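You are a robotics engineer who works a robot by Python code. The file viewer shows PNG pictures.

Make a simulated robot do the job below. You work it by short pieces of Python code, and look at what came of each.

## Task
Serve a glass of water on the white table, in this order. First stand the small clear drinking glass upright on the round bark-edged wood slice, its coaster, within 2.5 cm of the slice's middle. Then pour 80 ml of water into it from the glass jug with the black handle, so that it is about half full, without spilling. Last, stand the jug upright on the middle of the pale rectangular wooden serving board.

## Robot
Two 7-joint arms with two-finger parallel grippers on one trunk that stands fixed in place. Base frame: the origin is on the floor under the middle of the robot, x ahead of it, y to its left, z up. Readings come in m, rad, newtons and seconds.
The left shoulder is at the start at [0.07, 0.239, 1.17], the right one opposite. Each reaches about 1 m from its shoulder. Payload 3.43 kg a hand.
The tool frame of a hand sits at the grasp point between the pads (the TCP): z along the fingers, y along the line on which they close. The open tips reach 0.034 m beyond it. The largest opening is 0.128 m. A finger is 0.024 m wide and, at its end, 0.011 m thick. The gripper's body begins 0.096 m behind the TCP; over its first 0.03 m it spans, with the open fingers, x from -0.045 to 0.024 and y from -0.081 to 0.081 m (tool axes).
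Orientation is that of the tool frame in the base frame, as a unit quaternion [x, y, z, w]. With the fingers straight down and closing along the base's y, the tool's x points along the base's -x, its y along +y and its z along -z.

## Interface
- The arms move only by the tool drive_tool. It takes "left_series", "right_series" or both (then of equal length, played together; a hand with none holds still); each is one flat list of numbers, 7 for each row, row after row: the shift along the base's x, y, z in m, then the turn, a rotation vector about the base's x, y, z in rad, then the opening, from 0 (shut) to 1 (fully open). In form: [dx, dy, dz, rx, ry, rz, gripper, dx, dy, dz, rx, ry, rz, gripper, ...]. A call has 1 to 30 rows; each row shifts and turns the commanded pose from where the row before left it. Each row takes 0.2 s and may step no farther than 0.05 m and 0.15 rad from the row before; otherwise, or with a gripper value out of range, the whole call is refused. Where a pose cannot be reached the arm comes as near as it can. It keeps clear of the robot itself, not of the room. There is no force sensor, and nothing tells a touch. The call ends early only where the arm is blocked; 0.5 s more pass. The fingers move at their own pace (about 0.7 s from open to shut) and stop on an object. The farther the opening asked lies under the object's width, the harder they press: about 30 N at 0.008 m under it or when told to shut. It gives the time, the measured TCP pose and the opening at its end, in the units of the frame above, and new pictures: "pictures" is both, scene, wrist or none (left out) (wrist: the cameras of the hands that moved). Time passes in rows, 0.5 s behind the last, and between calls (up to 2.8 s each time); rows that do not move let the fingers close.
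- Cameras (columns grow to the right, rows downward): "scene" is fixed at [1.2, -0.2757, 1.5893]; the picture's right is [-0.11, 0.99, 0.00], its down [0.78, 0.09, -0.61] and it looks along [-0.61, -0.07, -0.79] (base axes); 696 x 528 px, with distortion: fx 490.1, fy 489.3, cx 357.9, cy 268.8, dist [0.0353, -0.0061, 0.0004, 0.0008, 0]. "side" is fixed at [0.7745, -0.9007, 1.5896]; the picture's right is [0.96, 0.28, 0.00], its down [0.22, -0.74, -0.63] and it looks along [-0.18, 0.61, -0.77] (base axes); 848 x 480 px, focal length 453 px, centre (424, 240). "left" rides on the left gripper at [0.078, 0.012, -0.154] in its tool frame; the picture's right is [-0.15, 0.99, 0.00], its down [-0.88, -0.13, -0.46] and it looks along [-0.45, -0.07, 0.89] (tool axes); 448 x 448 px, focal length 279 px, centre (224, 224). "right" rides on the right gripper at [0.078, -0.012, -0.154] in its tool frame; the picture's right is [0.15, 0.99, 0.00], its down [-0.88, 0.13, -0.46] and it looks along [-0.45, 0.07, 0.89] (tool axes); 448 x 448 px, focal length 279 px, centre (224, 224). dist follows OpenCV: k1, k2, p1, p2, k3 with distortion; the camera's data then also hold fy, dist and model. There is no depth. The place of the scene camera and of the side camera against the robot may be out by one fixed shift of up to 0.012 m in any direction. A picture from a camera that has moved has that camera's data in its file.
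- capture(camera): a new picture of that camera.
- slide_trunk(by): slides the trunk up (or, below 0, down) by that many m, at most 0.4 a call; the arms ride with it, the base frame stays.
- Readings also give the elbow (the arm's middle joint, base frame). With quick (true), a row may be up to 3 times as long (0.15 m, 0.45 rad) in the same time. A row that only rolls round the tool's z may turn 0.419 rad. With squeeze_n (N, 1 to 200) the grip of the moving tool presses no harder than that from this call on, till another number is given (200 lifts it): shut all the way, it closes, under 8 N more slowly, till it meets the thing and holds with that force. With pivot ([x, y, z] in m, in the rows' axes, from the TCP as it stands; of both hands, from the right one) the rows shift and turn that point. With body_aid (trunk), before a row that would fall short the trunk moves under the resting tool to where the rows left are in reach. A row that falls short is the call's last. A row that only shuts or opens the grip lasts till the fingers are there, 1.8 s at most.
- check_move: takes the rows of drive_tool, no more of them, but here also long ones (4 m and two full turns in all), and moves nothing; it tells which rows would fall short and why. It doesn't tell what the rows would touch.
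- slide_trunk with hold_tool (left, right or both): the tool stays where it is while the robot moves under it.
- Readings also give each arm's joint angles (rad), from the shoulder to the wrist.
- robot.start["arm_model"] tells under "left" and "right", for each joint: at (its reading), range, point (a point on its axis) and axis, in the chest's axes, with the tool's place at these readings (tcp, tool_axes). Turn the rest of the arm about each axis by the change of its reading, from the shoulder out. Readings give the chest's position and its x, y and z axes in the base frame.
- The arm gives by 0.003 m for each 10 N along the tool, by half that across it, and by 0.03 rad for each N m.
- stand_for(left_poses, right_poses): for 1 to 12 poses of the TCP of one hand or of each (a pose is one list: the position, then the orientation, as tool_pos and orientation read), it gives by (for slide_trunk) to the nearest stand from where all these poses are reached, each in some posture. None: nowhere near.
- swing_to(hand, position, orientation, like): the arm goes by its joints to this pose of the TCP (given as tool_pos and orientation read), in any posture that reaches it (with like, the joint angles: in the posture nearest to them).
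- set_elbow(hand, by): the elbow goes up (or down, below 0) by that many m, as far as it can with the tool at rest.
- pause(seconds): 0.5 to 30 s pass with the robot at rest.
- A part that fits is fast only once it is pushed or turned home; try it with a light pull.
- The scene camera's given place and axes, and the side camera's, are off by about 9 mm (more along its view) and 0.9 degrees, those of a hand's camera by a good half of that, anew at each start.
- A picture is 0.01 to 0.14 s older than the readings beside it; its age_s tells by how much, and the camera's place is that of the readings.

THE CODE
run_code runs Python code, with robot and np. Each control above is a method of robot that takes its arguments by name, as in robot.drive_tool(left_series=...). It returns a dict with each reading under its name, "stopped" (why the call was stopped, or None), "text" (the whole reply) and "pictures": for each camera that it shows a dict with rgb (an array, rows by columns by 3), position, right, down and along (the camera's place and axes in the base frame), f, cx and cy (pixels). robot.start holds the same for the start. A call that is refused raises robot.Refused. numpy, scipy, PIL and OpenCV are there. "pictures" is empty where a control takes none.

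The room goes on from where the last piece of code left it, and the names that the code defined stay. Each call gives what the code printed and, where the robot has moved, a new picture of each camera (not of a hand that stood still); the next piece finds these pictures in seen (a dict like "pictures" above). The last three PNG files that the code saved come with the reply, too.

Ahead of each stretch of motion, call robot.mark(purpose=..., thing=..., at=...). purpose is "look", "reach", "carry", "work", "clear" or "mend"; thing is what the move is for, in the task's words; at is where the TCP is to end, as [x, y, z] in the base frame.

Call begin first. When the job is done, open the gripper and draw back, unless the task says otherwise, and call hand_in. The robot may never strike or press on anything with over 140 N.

Request:
begin()

```text
The code runs in /workdir/runs/start0.
time_s: 0.0
left_tool_pos: [0.6028, -0.0839, 1.1622]
left_orientation: [0.0, 1.0, 0.001, -0.001]
left_width: 0.1278
left_joint angles: [1.918, 0.035, -1.464, 1.255, -1.272, 1.784, -1.873]
left_elbow: [0.4715, 0.2211, 1.321]
right_tool_pos: [0.3612, -0.4947, 1.116]
right_orientation: [0.0, 1.0, 0.0, -0.002]
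right_width: 0.1279
right_joint angles: [0.297, 1.815, 0.091, 2.166, 1.99, -1.751, 0.607]
right_elbow: [0.0652, -0.6518, 1.2786]
trunk travel left (down, up): [-0.65, 0.29]
chest position: [0.0038, -0.0024, 1.1695]
chest axes: [[1.0, -0.0002, -0.0032], [0.0002, 1.0, 0.0023], [0.0032, -0.0023, 1.0]]
at 0 s; pictures: scene, right, left, side
```

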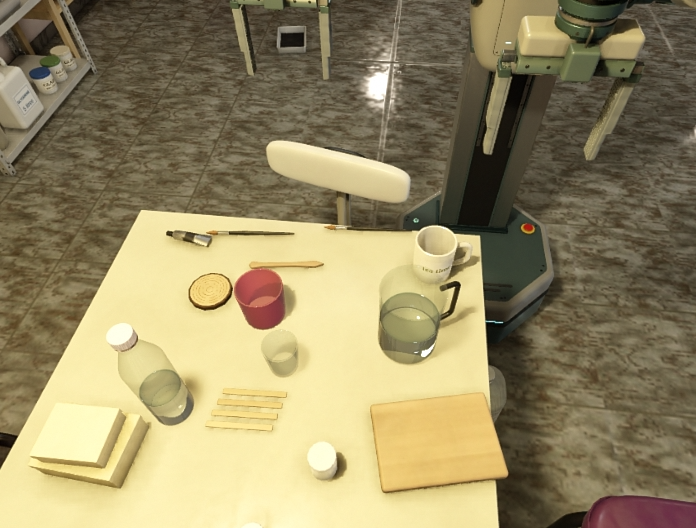

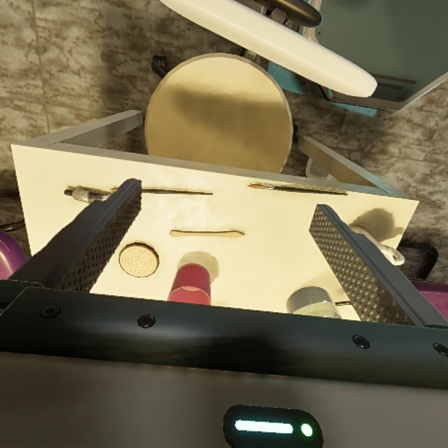

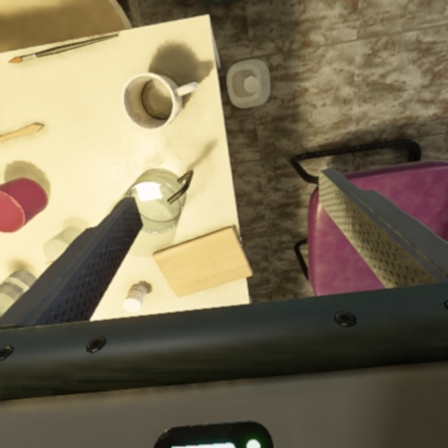

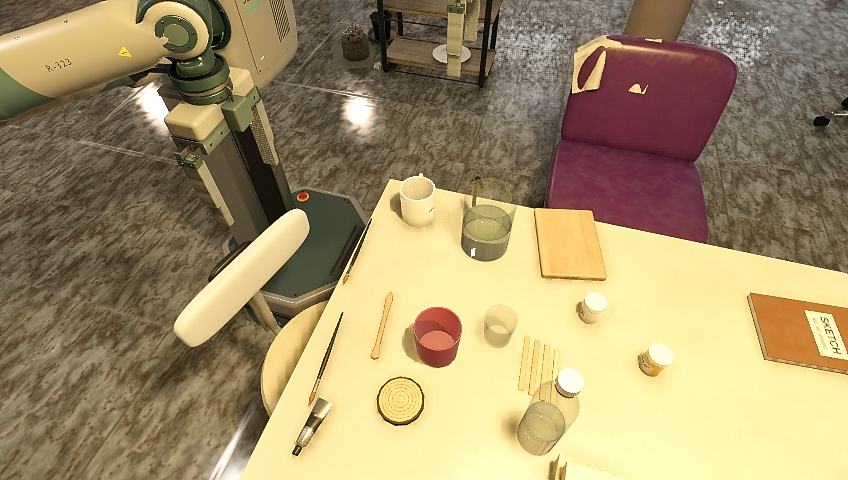

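```python
from PIL import Image
import os
s=robot.start
print([k for k in s])
for k,p in s['pictures'].items():
    print(k,{a:b for a,b in p.items() if a!='rgb'},p['rgb'].shape)
print(s['arm_model'])
print(s['text'])
def crop(p,box,z,name):
    im=Image.fromarray(p['rgb'] if isinstance(p,dict) else p).crop(box)
    im=im.resize((im.width*z,im.height*z),Image.BICUBIC); im.save(name)
crop(s['pictures']['scene'],(160,200,520,500),3,'a.png')
crop(s['pictures']['side'],(350,160,640,460),4,'b.png')
print(os.getcwd())
```

```text
['stopped', 'text', 'time_s', 'left_tool_pos', 'left_orientation', 'left_width', 'left_joint angles', 'left_elbow', 'right_tool_pos', 'right_orientation', 'right_width', 'right_joint angles', 'right_elbow', 'trunk travel left (down, up)', 'chest position', 'chest axes', 'pictures', 'arm_model']
scene {'position': array([ 1.2   , -0.2757,  1.5893]), 'right': array([-0.1138,  0.9935,  0.    ]), 'down': array([ 0.7841,  0.0898, -0.6141]), 'along': array([-0.6101, -0.0699, -0.7893]), 'f': 490.1, 'cx': 357.9, 'cy': 268.8, 'fy': 489.3, 'dist': array([ 0.0353, -0.0061,  0.0004,  0.0008,  0.    ]), 'model': 'radial', 'age_s': 0.04} (528, 696, 3)
right {'position': array([ 0.2831, -0.5039,  1.2707]), 'right': array([-0.1481,  0.989 ,  0.0012]), 'down': array([0.8816, 0.1314, 0.4533]), 'along': array([ 0.4482,  0.0682, -0.8913]), 'f': 279.3, 'cx': 224.0, 'cy': 224.0, 'age_s': 0.047} (448, 448, 3)
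left {'position': array([ 0.5268, -0.0737,  1.3162]), 'right': array([ 1.457e-01,  9.893e-01, -7.000e-04]), 'down': array([ 0.8814, -0.1294,  0.4542]), 'along': array([ 0.4493, -0.0667, -0.8909]), 'f': 279.3, 'cx': 224.0, 'cy': 224.0, 'age_s': 0.048} (448, 448, 3)
side {'position': array([ 0.7745, -0.9007,  1.5896]), 'right': array([0.9593, 0.2825, 0.    ]), 'down': array([ 0.2188, -0.7429, -0.6326]), 'along': array([-0.1787,  0.6069, -0.7744]), 'f': 453.3, 'cx': 424.0, 'cy': 240.0, 'age_s': 0.037} (480, 848, 3)
{'left': {'at': [1.91847, 0.0356, -1.46433, 1.25402, -1.27269, 1.78303, -1.87187], 'range': [[-1.15192, 2.96706], [-0.40143, 2.56563], [-2.56563, 2.56563], [0.03491, 2.51327], [-2.86234, 2.86234], [-2.00713, 2.00713], [-3.00197, 3.00197]], 'point': [[0.0662, 0.1659, 0.0002], [0.0662, 0.2421, 0.0], [0.1868, 0.2468, 0.0442], [0.4681, 0.2252, 0.1509], [0.5284, 0.136, 0.1836], [0.5946, -0.0775, 0.2329], [0.5949, -0.0777, 0.1779]], 'axis': [[0.0, -1.0, 0.0023], [-0.3437, 0.0021, 0.9391], [-0.9385, -0.0364, -0.3434], [0.3453, -0.1083, -0.9322], [-0.2891, 0.9327, -0.2155], [0.9549, 0.297, 0.0042], [-0.0055, 0.0035, 1.0]], 'slides': [False, False, False, False, False, False, False], 'tcp': [0.5959, -0.0783, -0.0031], 'tool_axes': [[-1.0, -0.0004, -0.0055], [-0.0003, 1.0, -0.0035], [0.0055, -0.0035, -1.0]]}, 'right': {'at': [0.29583, 1.81567, 0.09111, 2.16613, 1.9895, -1.75091, 0.60807], 'range': [[-1.15192, 2.96706], [-0.40143, 2.56563], [-2.56563, 2.56563], [0.03491, 2.51327], [-2.86234, 2.86234], [-2.00713, 2.00713], [-3.00197, 3.00197]], 'point': [[0.0662, -0.1607, 0.0009], [0.0662, -0.2368, 0.0011], [0.057, -0.3614, 0.0312], [0.0658, -0.6515, 0.1136], [0.1677, -0.6166, 0.1464], [0.3523, -0.4878, 0.1879], [0.3526, -0.488, 0.1329]], 'axis': [[0.0, -1.0, 0.0023], [-0.9556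, -0.0007, -0.2946], [-0.0714, -0.9697, 0.2338], [-0.3716, 0.2434, 0.8959], [0.8064, 0.5628, 0.1815], [0.5713, -0.8207, 0.0062], [0.0056, -0.0036, -1.0]], 'slides': [False, False, False, False, False, False, False], 'tcp': [0.3536, -0.4887, -0.048], 'tool_axes': [[-1.0, -0.0002, -0.0056], [-0.0002, 1.0, -0.0036], [0.0056, -0.0036, -1.0]]}}
time_s: 0.0
left_tool_pos: [0.6028, -0.0839, 1.1622]
left_orientation: [0.0, 1.0, 0.001, -0.001]
left_width: 0.1278
left_joint angles: [1.918, 0.035, -1.464, 1.255, -1.272, 1.784, -1.873]
left_elbow: [0.4715, 0.2211, 1.321]
right_tool_pos: [0.3612, -0.4947, 1.116]
right_orientation: [0.0, 1.0, 0.0, -0.002]
right_width: 0.1279
right_joint angles: [0.297, 1.815, 0.091, 2.166, 1.99, -1.751, 0.607]
right_elbow: [0.0652, -0.6518, 1.2786]
trunk travel left (down, up): [-0.65, 0.29]
chest position: [0.0038, -0.0024, 1.1695]
chest axes: [[1.0, -0.0002, -0.0032], [0.0002, 1.0, 0.0023], [0.0032, -0.0023, 1.0]]
/workdir/runs/start0
at 0 s; pictures: a.png, b.png
```

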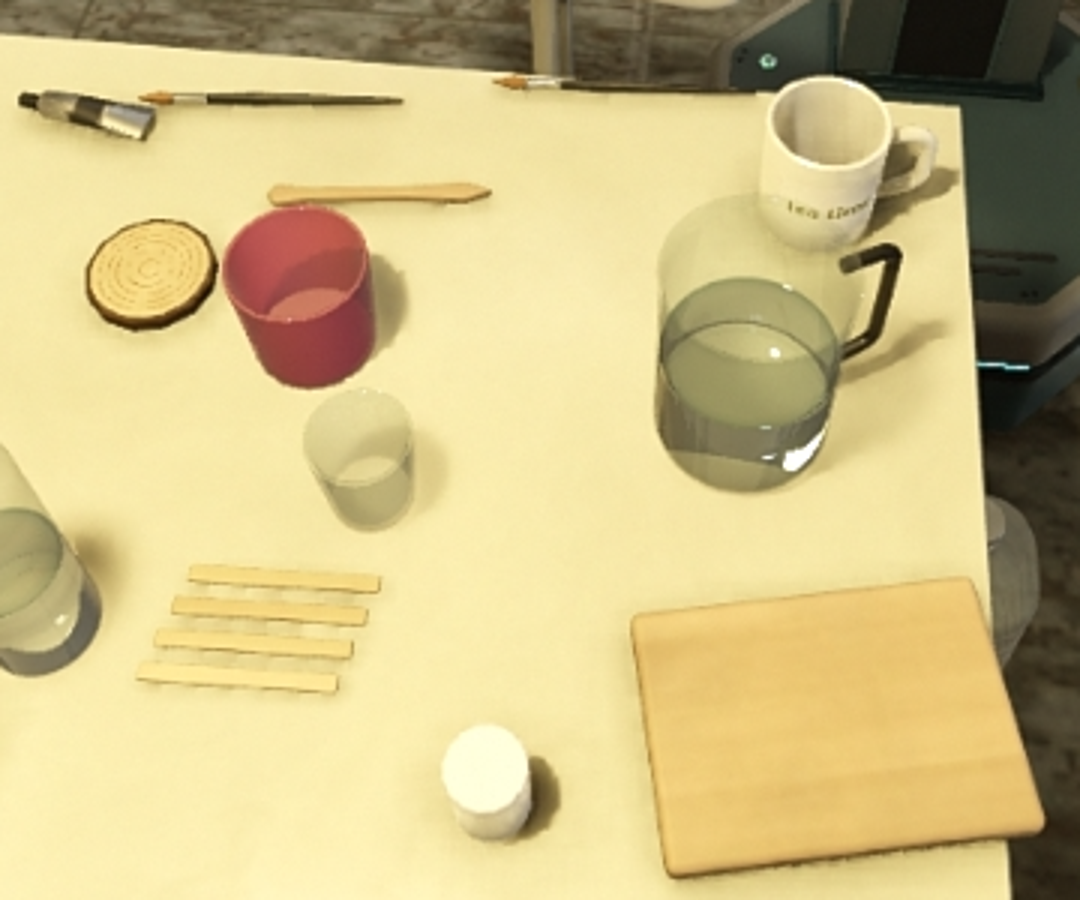

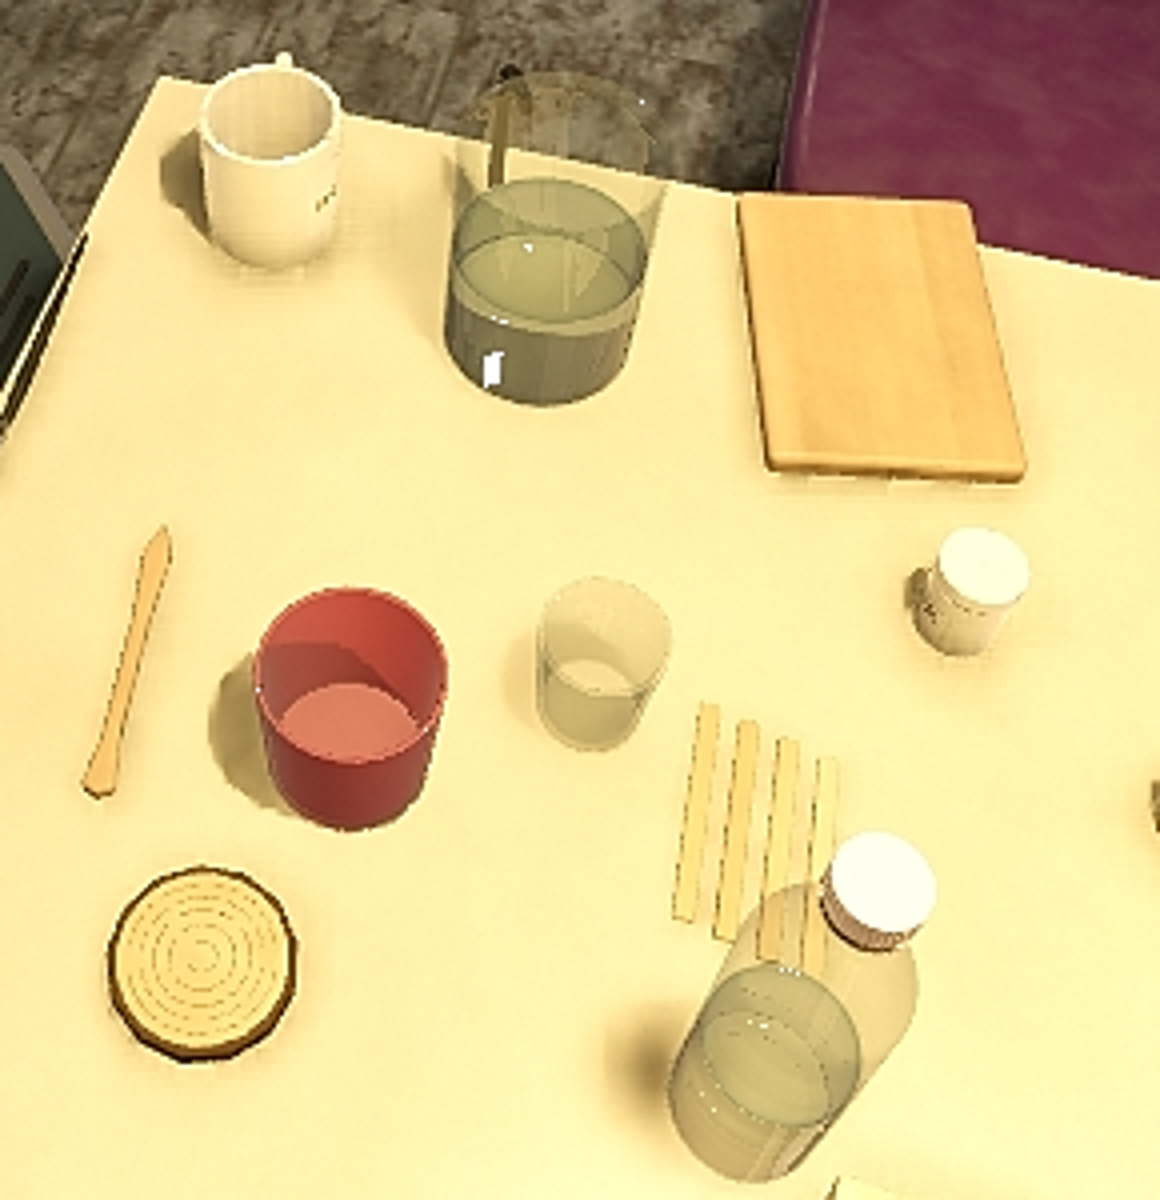

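```python
import cv2
from scipy.spatial.transform import Rotation as Rot
from scipy.optimize import least_squares
P0=s['pictures']
def Kd(p):
    K=np.array([[p['f'],0,p['cx']],[0,p.get('fy',p['f']),p['cy']],[0,0,1.]])
    return K,np.array(p.get('dist',np.zeros(5)),float)
def Rm(p): 
    M=np.array([p['right'],p['down'],p['along']],float)
    u,_,vt=np.linalg.svd(M); return u@vt
def proj(p,X):
    X=np.atleast_2d(np.array(X,float));K,d=Kd(p)
    c=(X-p['position'])@Rm(p).T
    uv,_=cv2.projectPoints(c,np.zeros(3),np.zeros(3),K,d)
    return uv.reshape(-1,2)
def ray(p,uv):
    K,d=Kd(p)
    n=cv2.undistortPoints(np.array(uv,float).reshape(-1,1,2),K,d).reshape(-1,2)
    v=np.c_[n,np.ones(len(n))]@Rm(p)
    return v/np.linalg.norm(v,axis=1)[:,None]
def onz(p,uv,z):
    v=ray(p,uv); t=(z-p['position'][2])/v[:,2]
    return p['position']+v*t[:,None]
def tri(obs):
    A=np.zeros((3,3));b=np.zeros(3)
    for p,uv in obs:
        v=ray(p,uv)[0];M=np.eye(3)-np.outer(v,v);A+=M;b+=M@p['position']
    X=np.linalg.solve(A,b)
    return X,[np.round(proj(p,X)[0]-uv,1) for p,uv in obs]
def gcrop(p,box,z,name,step=10,pts=None,lines=None,enh=False):
    a=p['rgb'] if isinstance(p,dict) else p
    x0,y0,x1,y1=box
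    c=a[y0:y1,x0:x1]
    if enh:
        c=c.astype(float);lo=np.percentile(c,enh if enh is not True else 1,axis=(0,1));hi=np.percentile(c,99.5,axis=(0,1));c=(np.clip((c-lo)/(hi-lo+1e-6),0,1)*255).astype(np.uint8)
    im=cv2.resize(c,None,fx=z,fy=z,interpolation=cv2.INTER_CUBIC).copy()
    T=lambda u,v:(int(round((u-x0+.5)*z-.5)),int(round((v-y0+.5)*z-.5)))
    if step:
      for u in range((x0//step+1)*step,x1,step):
        X=T(u,0)[0];cv2.line(im,(X,0),(X,8),(0,0,255),1);cv2.putText(im,str(u),(X-12,20),0,.38,(0,0,255),1)
      for v in range((y0//step+1)*step,y1,step):
        Y=T(0,v)[1];cv2.line(im,(0,Y),(8,Y),(0,0,255),1);cv2.putText(im,str(v),(10,Y+4),0,.38,(0,0,255),1)
    if pts is not None:
        for u,v in pts: cv2.circle(im,T(u,v),1,(255,0,0),-1)
    if lines is not None:
        for L in lines: cv2.polylines(im,[np.array([T(u,v) for u,v in L],np.int32)],False,(0,160,255),1)
    Image.fromarray(im).save(name)
gcrop(P0['left'],(0,0,280,320),4,'a.png',20)
gcrop(P0['right'],(0,130,448,330),3,'b.png',20)
gcrop(P0['side'],(260,160,700,480),3,'c.png',20)
```

```text
at 0 s; pictures: a.png, b.png, c.png
```

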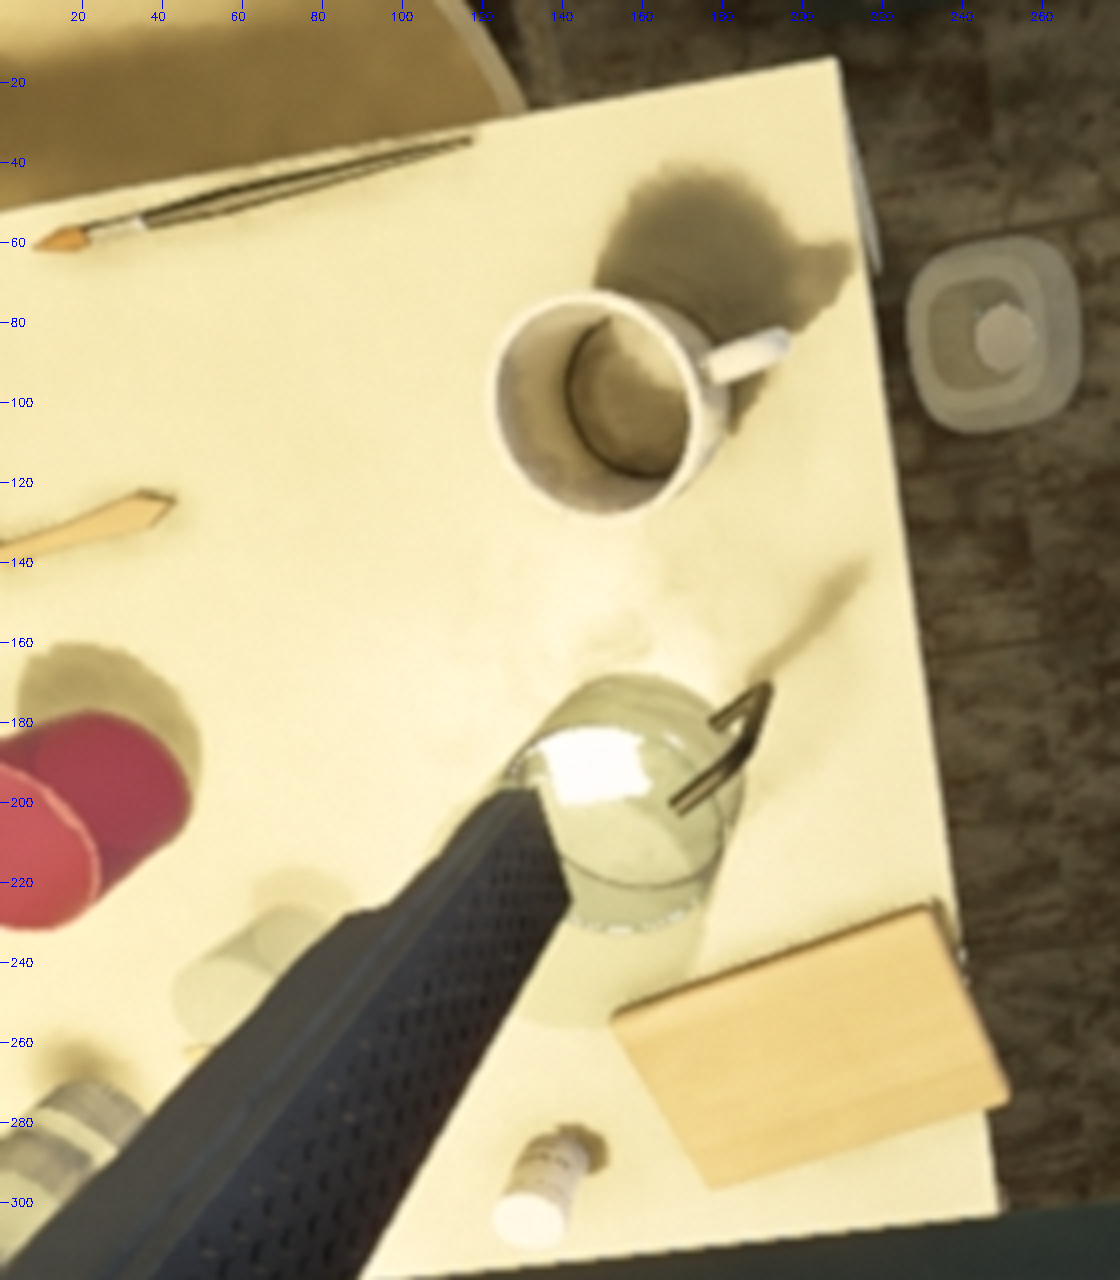

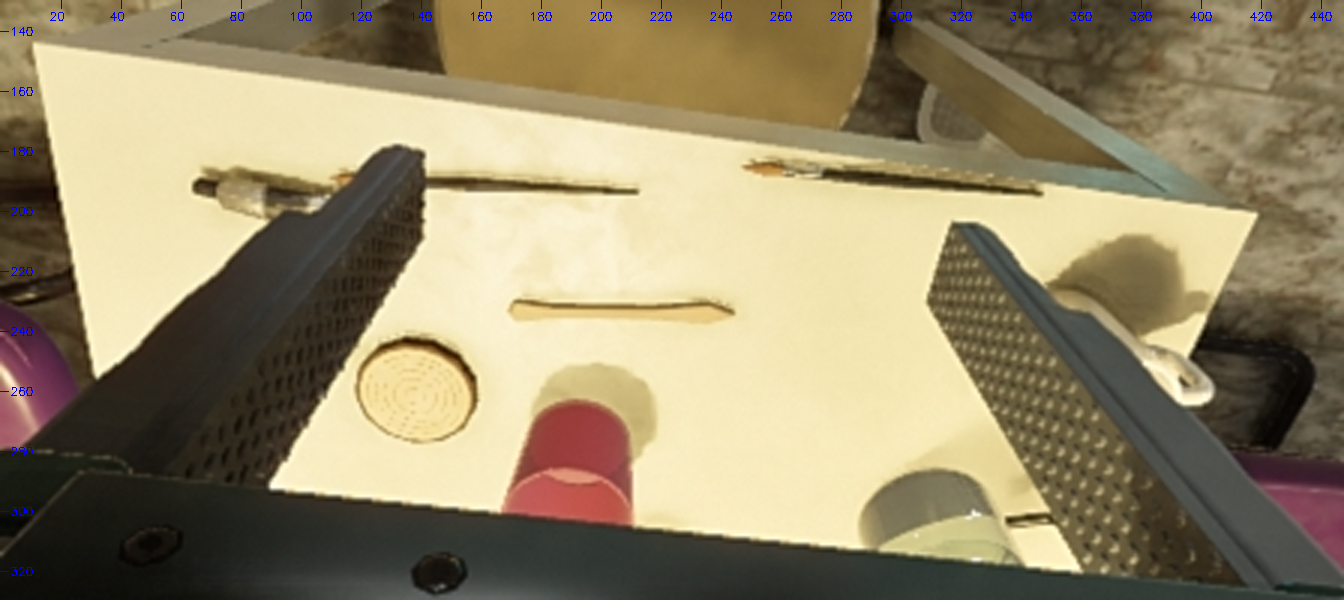

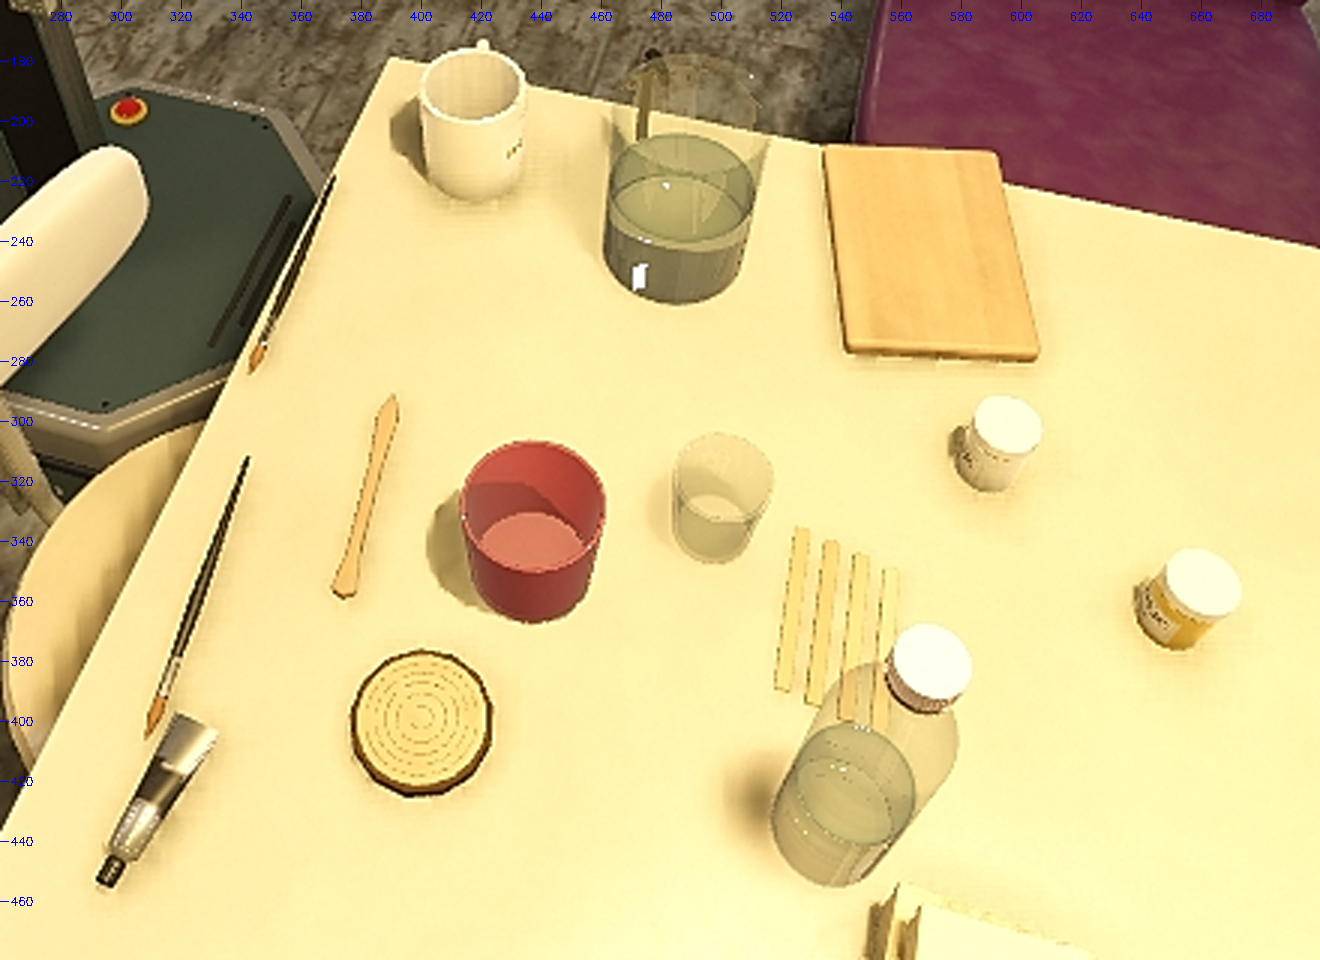

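```python
gcrop(P0['scene'],(130,195,350,390),6,'a.png',10)
gcrop(P0['scene'],(310,210,520,400),6,'b.png',10)
gcrop(P0['scene'],(190,370,520,510),4,'c.png',10)
```

```text
at 0 s; pictures: a.png, b.png, c.png
```

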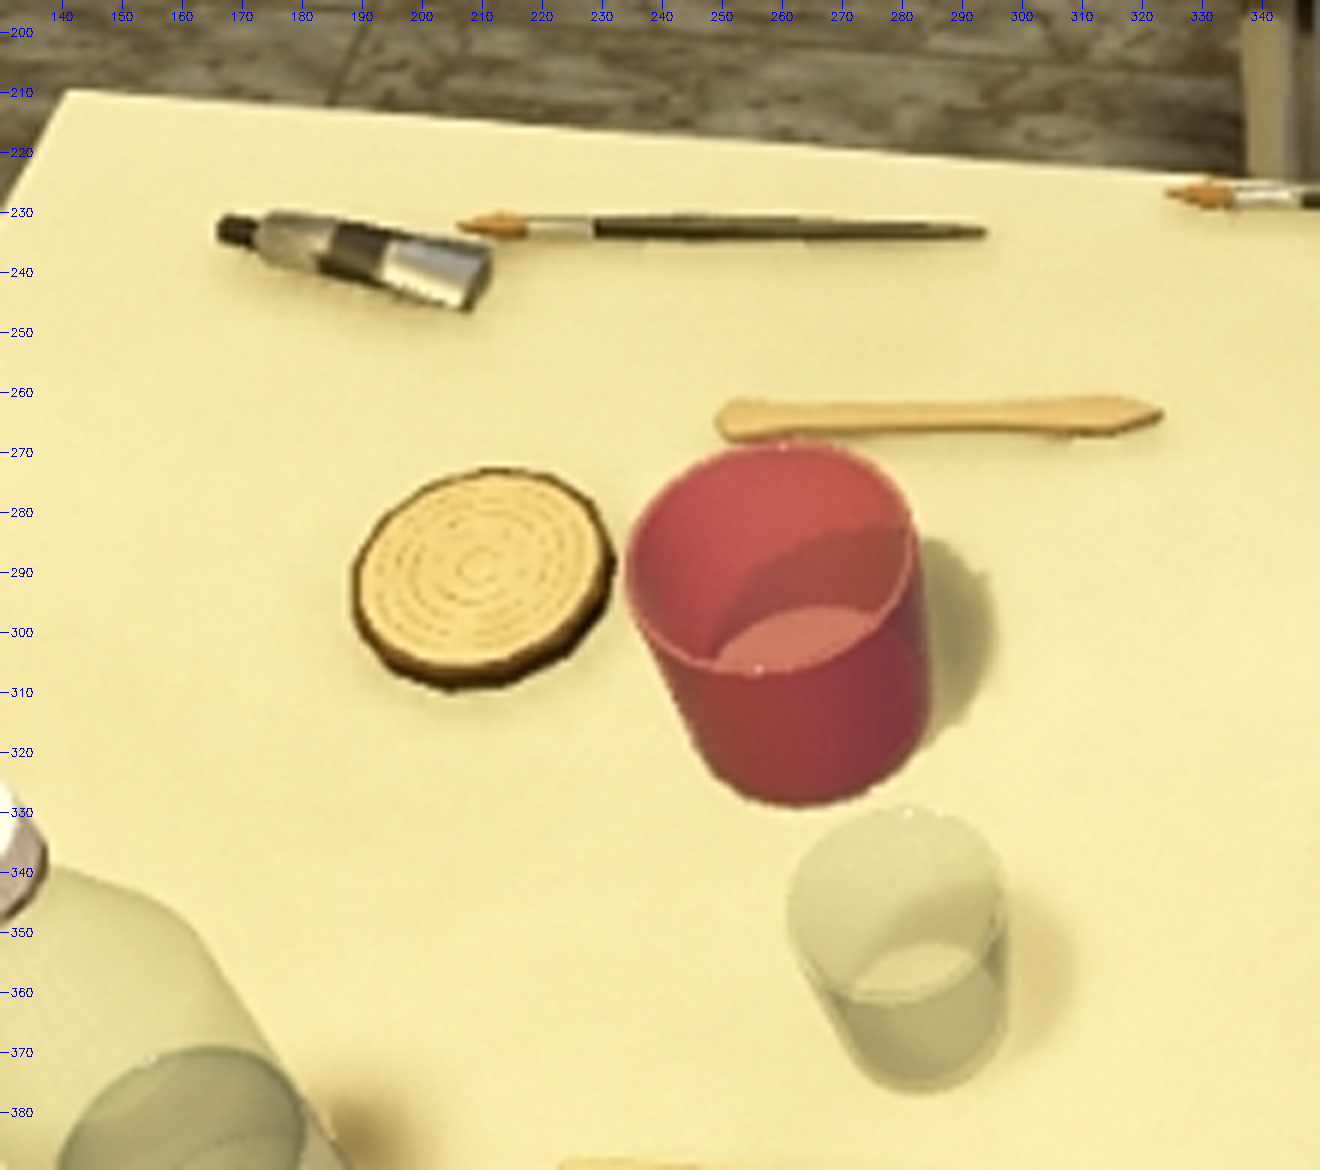

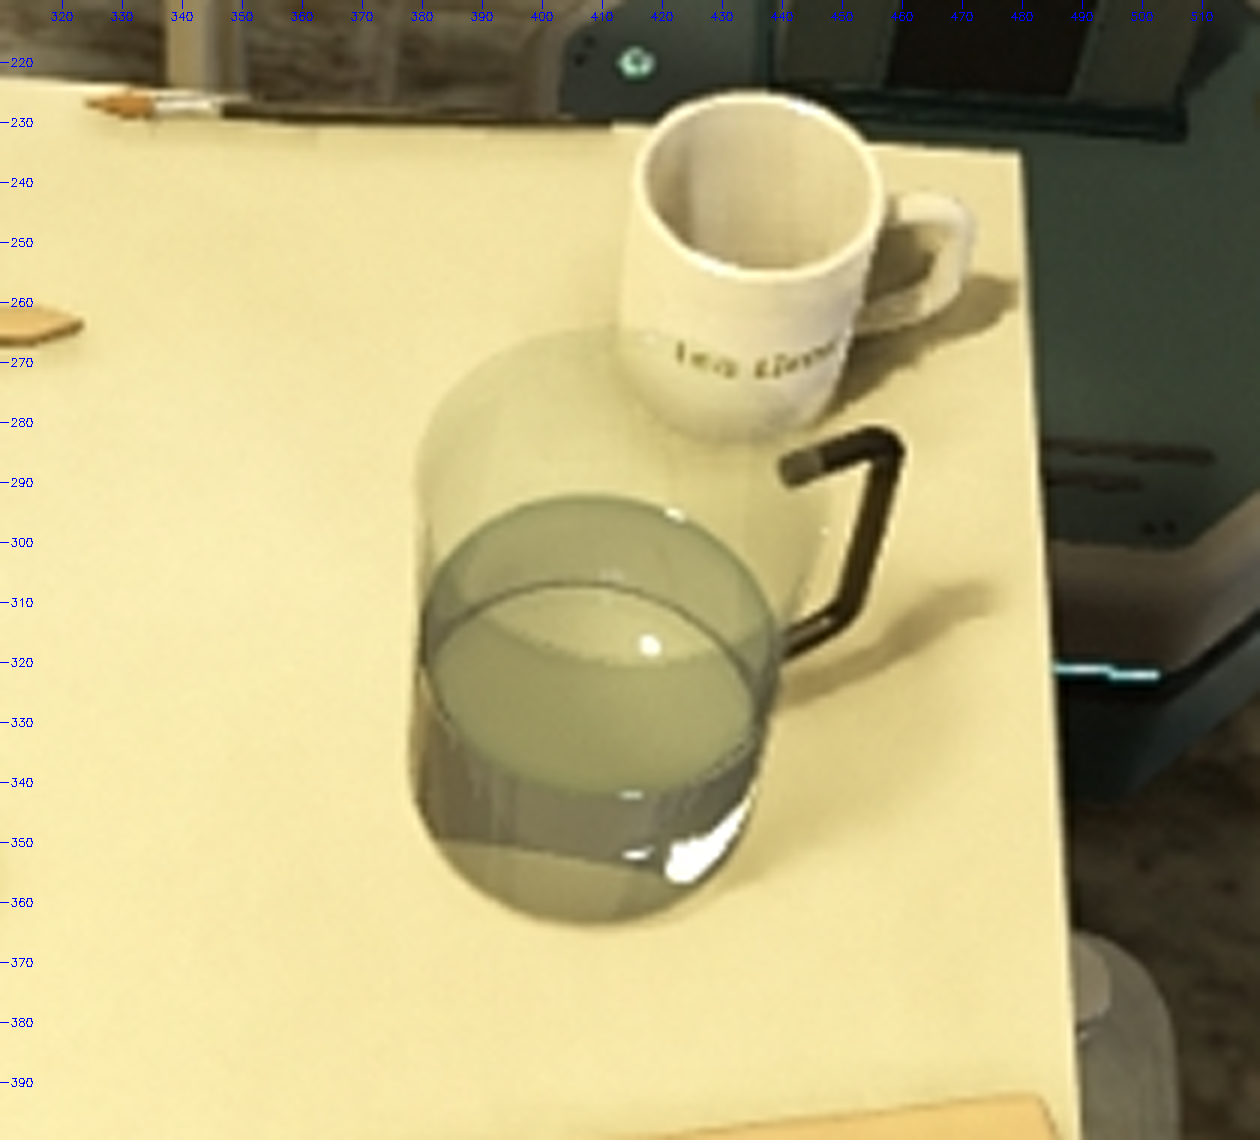

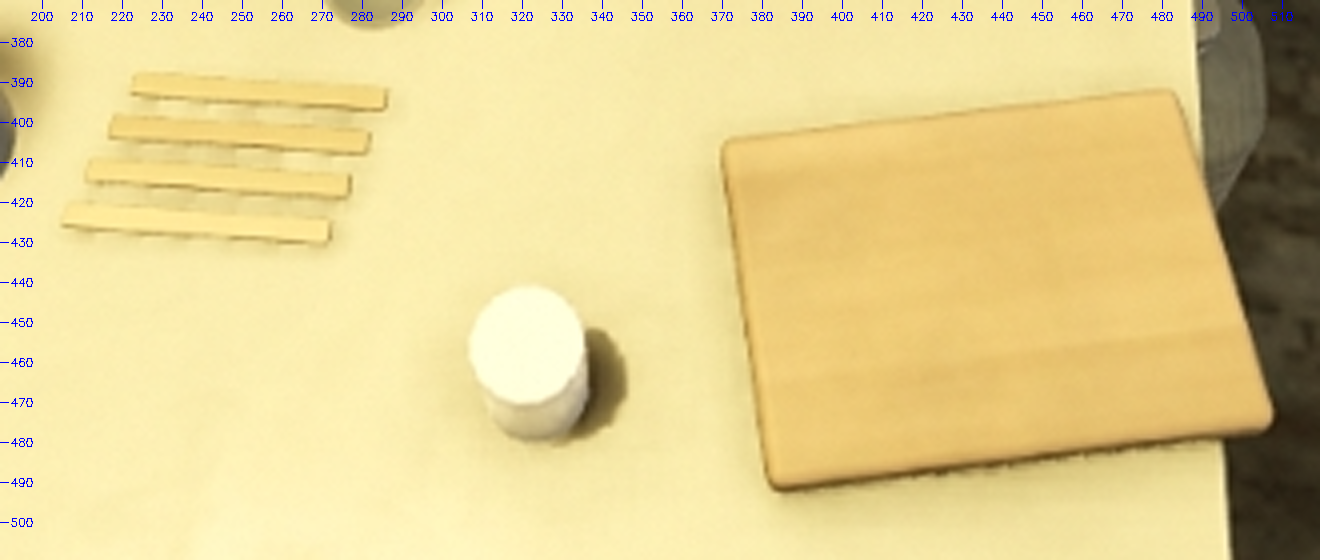

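```python
def TR(r,h):
    return np.array(r[h+'_tool_pos']),Rot.from_quat(r[h+'_orientation']).as_matrix()
def tips(r,h):
    t,R=TR(r,h);w=r[h+'_width']/2
    L=[]
    for sg in(-1,1):
        q=np.array([[-.012,sg*w,.034],[.012,sg*w,.034],[.012,sg*(w+.011),.034],[-.012,sg*(w+.011),.034],[-.012,sg*w,.034]])
        L.append(t+q@R.T)
    return L
def multi(items,name):
    ims=[np.array(Image.open(n)) for n in items];H=max(i.shape[0] for i in ims)
    Image.fromarray(np.hstack([np.pad(i,((0,H-i.shape[0]),(0,6),(0,0))) for i in ims])).save(name)
LL=tips(s,'left')+tips(s,'right')
for c,boxes,nm in(('scene',[(230,45,270,95),(305,45,345,95),(470,120,510,170),(570,120,610,170)],'a.png'),('side',[(210,195,250,245),(250,135,290,185),(435,40,475,90),(435,0,475,50)],'b.png')):
    for i,b in enumerate(boxes): gcrop(P0[c],b,8,f'/tmp/t{i}.png',10,lines=[proj(P0[c],l) for l in LL])
    multi([f'/tmp/t{i}.png' for i in range(4)],nm)
    print(c,[np.round(proj(P0[c],l[:4].mean(0)),1) for l in LL])
i=0
for c,boxes in(('left',[(105,180,155,240),(305,155,355,215)]),('right',[(105,165,155,225),(300,190,350,250)])):
    for b in boxes:
        gcrop(P0[c],b,7,f'/tmp/t{i}.png',10,lines=[proj(P0[c],l) for l in tips(s,c)]);i+=1
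    print(c,[np.round(proj(P0[c],l[:2]),1) for l in tips(s,c)])
multi([f'/tmp/t{i}.png' for i in range(4)],'c.png')
```

```text
scene [array([[487.7, 149.9]]), array([[586.3, 156.3]]), array([[256.9,  72.3]]), array([[329.6,  77.1]])]
side [array([[449.,  78.]]), array([[465.9,  42.1]]), array([[220.4, 226.9]]), array([[266.6, 166.5]])]
left [array([[144.6, 226.1],
       [135.4, 196.9]]), array([[314.8, 203.7],
       [314.9, 171.9]])]
right [array([[131.7, 205.7],
       [131.6, 174.2]]), array([[300.9, 228.4],
       [309.9, 199.5]])]
at 0 s; pictures: t2.png, t3.png, c.png
```

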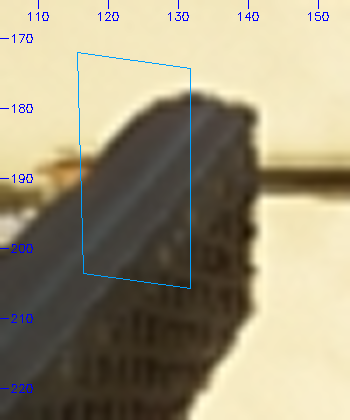

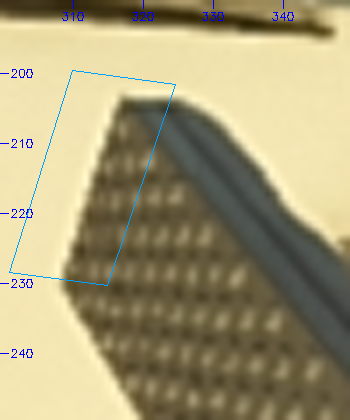

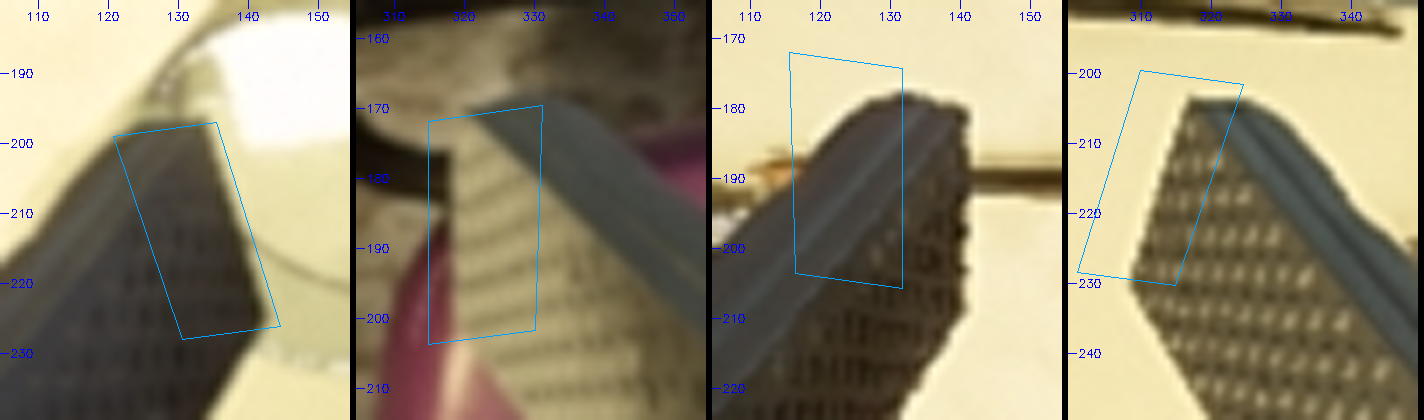

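View /workdir/runs/start0/a.png

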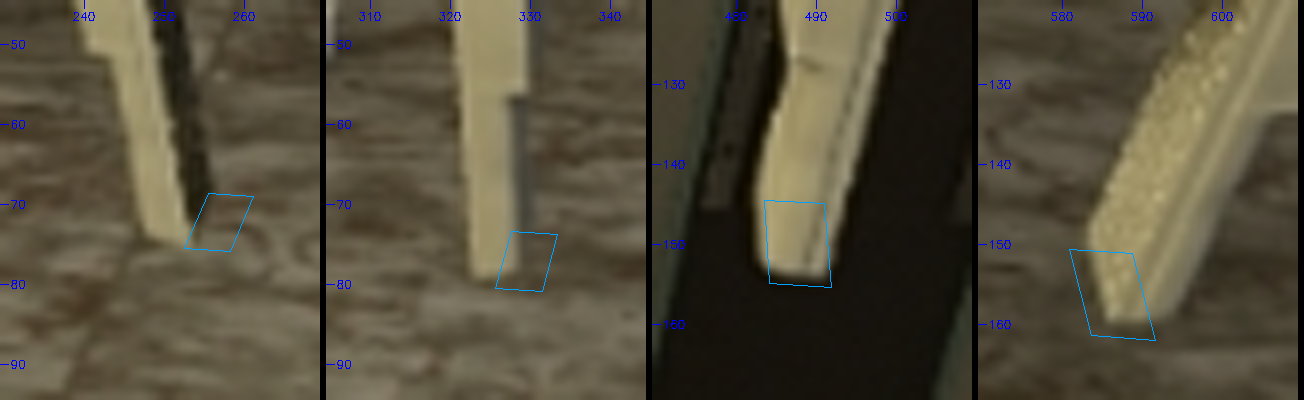

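View /workdir/runs/start0/b.png

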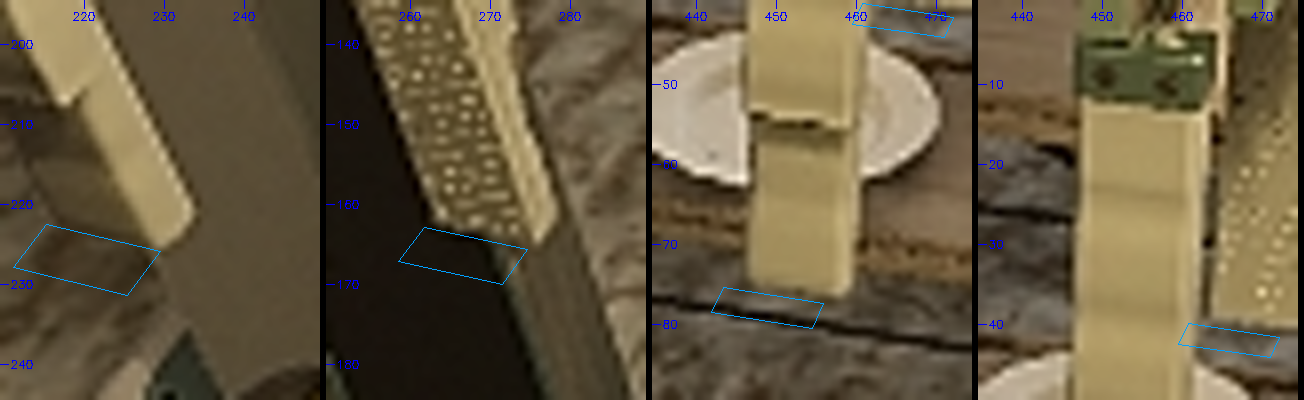

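```python
pts={
'T1':dict(scene=(479.8,235.2),side=(389.7,179),left=(208.5,13.8),right=(418.5,200.5)),
'T2':dict(scene=(140.7,209.5),right=(11,143.8)),
'b1t':dict(scene=(323.7,227),side=(343,284.3),left=(7.7,61.3),right=(247,185.5)),
'b1e':dict(scene=(411.7,230.7),side=(371,218.5),left=(117.7,34.5),right=(347,193.8)),
'b2e':dict(scene=(294.2,233.3),side=(342.3,311.7),right=(212.5,193.3)),
'b2t':dict(scene=(205.7,232.3),side=(308.3,406)),
'ct':dict(scene=(323.5,263.8),side=(390.8,291),left=(43.3,124.7),right=(244.3,233.7)),
'ce':dict(scene=(248.8,264.5),side=(374,359),right=(169.3,233)),
'coaster':dict(scene=(209.3,289.3),side=(400.3,398.8),right=(138.3,260.8)),
'tube':dict(scene=(166,233),side=(295,454.5),right=(64,191.7)),
'B1':dict(scene=(370,405),side=(541.5,276.5),left=(152,254.3)),
'B2':dict(scene=(483,391.3),side=(534,208),left=(233,225.5)),
'B3':dict(scene=(508.5,476),side=(592,209.7),left=(252.3,274.5)),
'B4':dict(scene=(382.5,491.7),side=(606.5,278),left=(177.5,297.3)),
'pot':dict(scene=(321.3,455.7),side=(595,302.3),left=(131.7,304.5)),
'mug':dict(scene=(436.3,240.5),side=(417.5,188.3),left=(148.5,100)),
'red':dict(scene=(258.3,287.3),side=(437.3,328.3)),
'cap':dict(scene=(121,335),side=(569.5,381)),
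'st1':dict(scene=(286.3,394.2),side=(527.3,335.7)),
'st2':dict(scene=(222.8,390.3),side=(520.3,389.7)),
}
def tp(r,h,sg,x,out=0):
    t,R=TR(r,h);return t+R@np.array([x,sg*(r[h+'_width']/2+out),.034])
fx=[('scene',tp(s,'right',-1,-.011),(253,75.2)),('scene',tp(s,'right',1,-.011),(322.7,79.3)),('scene',tp(s,'left',-1,-.011),(491.3,153.8)),('scene',tp(s,'left',1,-.011),(585.7,159.5)),
('side',tp(s,'right',-1,-.011),(233.6,221)),('side',tp(s,'right',1,-.011),(275.5,164.8)),('side',tp(s,'right',1,.011),(263.3,161.5)),('side',tp(s,'left',-1,-.011,.01),(458.5,76.5)),('side',tp(s,'left',-1,.011,.01),(446.5,75)),('side',tp(s,'left',1,.011),(463.7,39)),
('left',tp(s,'left',-1,-.011),(142.3,224.5)),('left',tp(s,'left',-1,.011),(134,197)),('left',tp(s,'left',1,-.011),(318.7,201.5)),('left',tp(s,'left',1,.011),(318,172)),
('right',tp(s,'right',-1,-.011),(141,208.5)),('right',tp(s,'right',-1,.011),(141,180)),('right',tp(s,'right',1,-.011),(308.5,230.5)),('right',tp(s,'right',1,.011),(316.8,204))]
cams=['scene','side','left','right']
def corr(p,d):
    q=dict(p);R=Rm(p);q['position']=p['position']+R.T@d[:3]
    R2=Rot.from_rotvec(d[3:6]).as_matrix()@R
    q['right'],q['down'],q['along']=R2;return q
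views={c:(c,P0[c]) for c in cams}
flat={'T1':0,'T2':0,'b1t':.003,'b2t':.003,'ct':.003,'ce':.003,'st1':.002,'st2':.002,'b2e':.003,'b1e':.003}
def BA():
    names=list(pts)
    X0=np.array([tri([(views[c][1],uv) for c,uv in pts[n].items()])[0] for n in names])
    def res(x):
        D=dict(zip(cams,x[:24].reshape(4,6)));X=x[25:].reshape(-1,3)
        C={v:corr(p,D[c]) for v,(c,p) in views.items()};r=[]
        for n,Xi in zip(names,X):
            for c,uv in pts[n].items(): r+=list((proj(C[c],Xi)[0]-uv)/.6)
        for c,Xi,uv in fx: r+=list((proj(C[c],Xi)[0]-uv)/.9)
        for n,Xi in zip(names,X):
            if n in flat: r.append((Xi[2]-x[24]-flat[n])/.0015)
        for c in cams:
            k=1 if c in('scene','side') else .55
            r+=list(D[c][:3]/(k*np.array([.007,.007,.01])))+list(D[c][3:]/(k*.012))
        return np.array(r)
    o=least_squares(res,np.r_[np.zeros(24),.75,X0.ravel()],loss='soft_l1',x_scale=.01)
    D=dict(zip(cams,o.x[:24].reshape(4,6)));X=dict(zip(names,o.x[25:].reshape(-1,3)))
    print('rms',np.sqrt((o.fun**2).mean()),'max',np.abs(o.fun).max(),'table',o.x[24])
    return D,X,o
D,X,o=BA()
np.set_printoptions(precision=4,suppress=True,linewidth=150)
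print(D)
C0={c:corr(P0[c],D[c]) for c in cams}
for n in X: print(n,X[n],[np.round(proj(C0[c],X[n])[0]-uv,1) for c,uv in pts[n].items()])
for c,Xi,uv in fx: print(c,np.round(proj(C0[c],Xi)[0]-uv,1))
```

```text
rms 0.5366154951702451 max 2.3489235002142954 table 0.7587450716487525
{'scene': array([ 0.0012, -0.0033,  0.0141,  0.0012, -0.0026, -0.0052]), 'side': array([-0.0002,  0.0034, -0.0017,  0.005 ,  0.0072,  0.0049]), 'left': array([-0.0004, -0.0003,  0.0055,  0.0025,  0.0003,  0.0015]), 'right': array([-0.009 , -0.0023, -0.0031, -0.001 , -0.0136, -0.0039])}
T1 [ 0.4303 -0.0864  0.757 ] [array([-0.7,  0.2]), array([ 0.2, -0.6]), array([-0.2, -0.1]), array([0.5, 0.2])]
T2 [ 0.4342 -0.8669  0.7581] [array([ 0.4, -0.1]), array([-0.3,  0.2])]
b1t [ 0.4469 -0.4353  0.7625] [array([-0. , -0.1]), array([-0. ,  0.2]), array([0.1, 0.2]), array([ 0.2, -0.3])]
b1e [ 0.4364 -0.2378  0.7617] [array([-0.4, -0. ]), array([0.3, 0.1]), array([ 0.1, -0.3]), array([0.1, 0.2])]
b2e [ 0.4727 -0.4983  0.7622] [array([-0.1, -0.1]), array([0.1, 0.2]), array([ 0.3, -0.1])]
b2t [ 0.4908 -0.6954  0.7617] [array([-0., -0.]), array([ 0., -0.])]
ct [ 0.5522 -0.4205  0.7618] [array([-0.4,  0.1]), array([0.2, 0. ]), array([-0.1, -0.2]), array([ 0.4, -0. ])]
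ce [ 0.5724 -0.5764  0.7624] [array([0.1, 0.5]), array([-0.1, -0.1]), array([-0.3, -0.1])]
coaster [ 0.6472 -0.6373  0.7689] [array([ 0.5, -0. ]), array([-0. ,  0.1]), array([-0.3,  0.1])]
tube [ 0.508  -0.7775  0.7689] [array([ 0.2, -0.1]), array([0.1, 0.1]), array([-0.1, -0. ])]
B1 [ 0.8562 -0.2922  0.7687] [array([-0.1,  0.3]), array([ 0.2, -0.7]), array([-0.5, -0.7])]
B2 [ 0.81   -0.0977  0.7707] [array([0.6, 0.1]), array([-0.4,  0.1]), array([-0.5,  0.2])]
B3 [ 0.9471 -0.0671  0.773 ] [array([ 0.1, -0.2]), array([-0.1,  0.9]), array([0.4, 0.4])]
B4 [ 0.9915 -0.2602  0.7712] [array([ 0. , -0.2]), array([0.1, 0.3]), array([0.3, 0.2])]
pot [ 0.9614 -0.3578  0.8125] [array([-0.2,  0. ]), array([-0. , -0.2]), array([ 0.1, -0.1])]
mug [ 0.5385 -0.1917  0.8502] [array([ 0.1, -0. ]), array([-1.2,  0.1]), array([0.1, 0.3])]
red [ 0.6814 -0.5178  0.8404] [array([-0.1,  0.1]), array([-0.1, -0.1])]
cap [ 0.8906 -0.6271  1.0055] [array([-0.,  0.]), array([-0., -0.])]
st1 [ 0.8487 -0.4406  0.7609] [array([-0. ,  0.1]), array([-0.1, -0. ])]
st2 [ 0.8532 -0.5538  0.7607] [array([-0.1,  0.1]), array([-0.1, -0.1])]
scene [ 0.8 -1. ]
scene [-0.4 -0.8]
scene [0.5 0. ]
scene [-0.5 -0. ]
side [-0.1 -0.5]
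side [-0.2  0.4]
side [0.2 1.1]
side [-0.2 -0.3]
side [ 0.3 -0.7]
side [ 0.7 -0.3]
left [0.4 0.1]
left [-0.  0.]
left [-0.6  0.1]
left [ 0.3 -0.4]
right [ 0.1 -0.2]
right [0.6 0.1]
right [-0.8 -0.4]
right [-0.7  0.3]
at 0 s; pictures: none, as the robot has not moved
```

```python
def avgcap(c,n=6):
    L=[robot.capture(camera=c)['pictures'][c] for i in range(n)]
    p=dict(L[-1]);p['rgb']=np.mean([l['rgb'] for l in L],0).round().astype(np.uint8);return corr(p,D[c])
A0={c:avgcap(c,4) for c in('scene','side')}
gcrop(A0['scene'],(370,255,470,370),10,'a.png',10,enh=15)
gcrop(A0['side'],(450,168,530,268),11,'b.png',10,enh=1)
gcrop(A0['scene'],(250,320,310,385),10,'/tmp/t0.png',10,enh=3);gcrop(A0['side'],(473,293,528,358),10,'/tmp/t1.png',10,enh=1)
multi(['/tmp/t0.png','/tmp/t1.png'],'c.png')
```

```text
at 0 s; pictures: t0.png, t1.png, c.png
```

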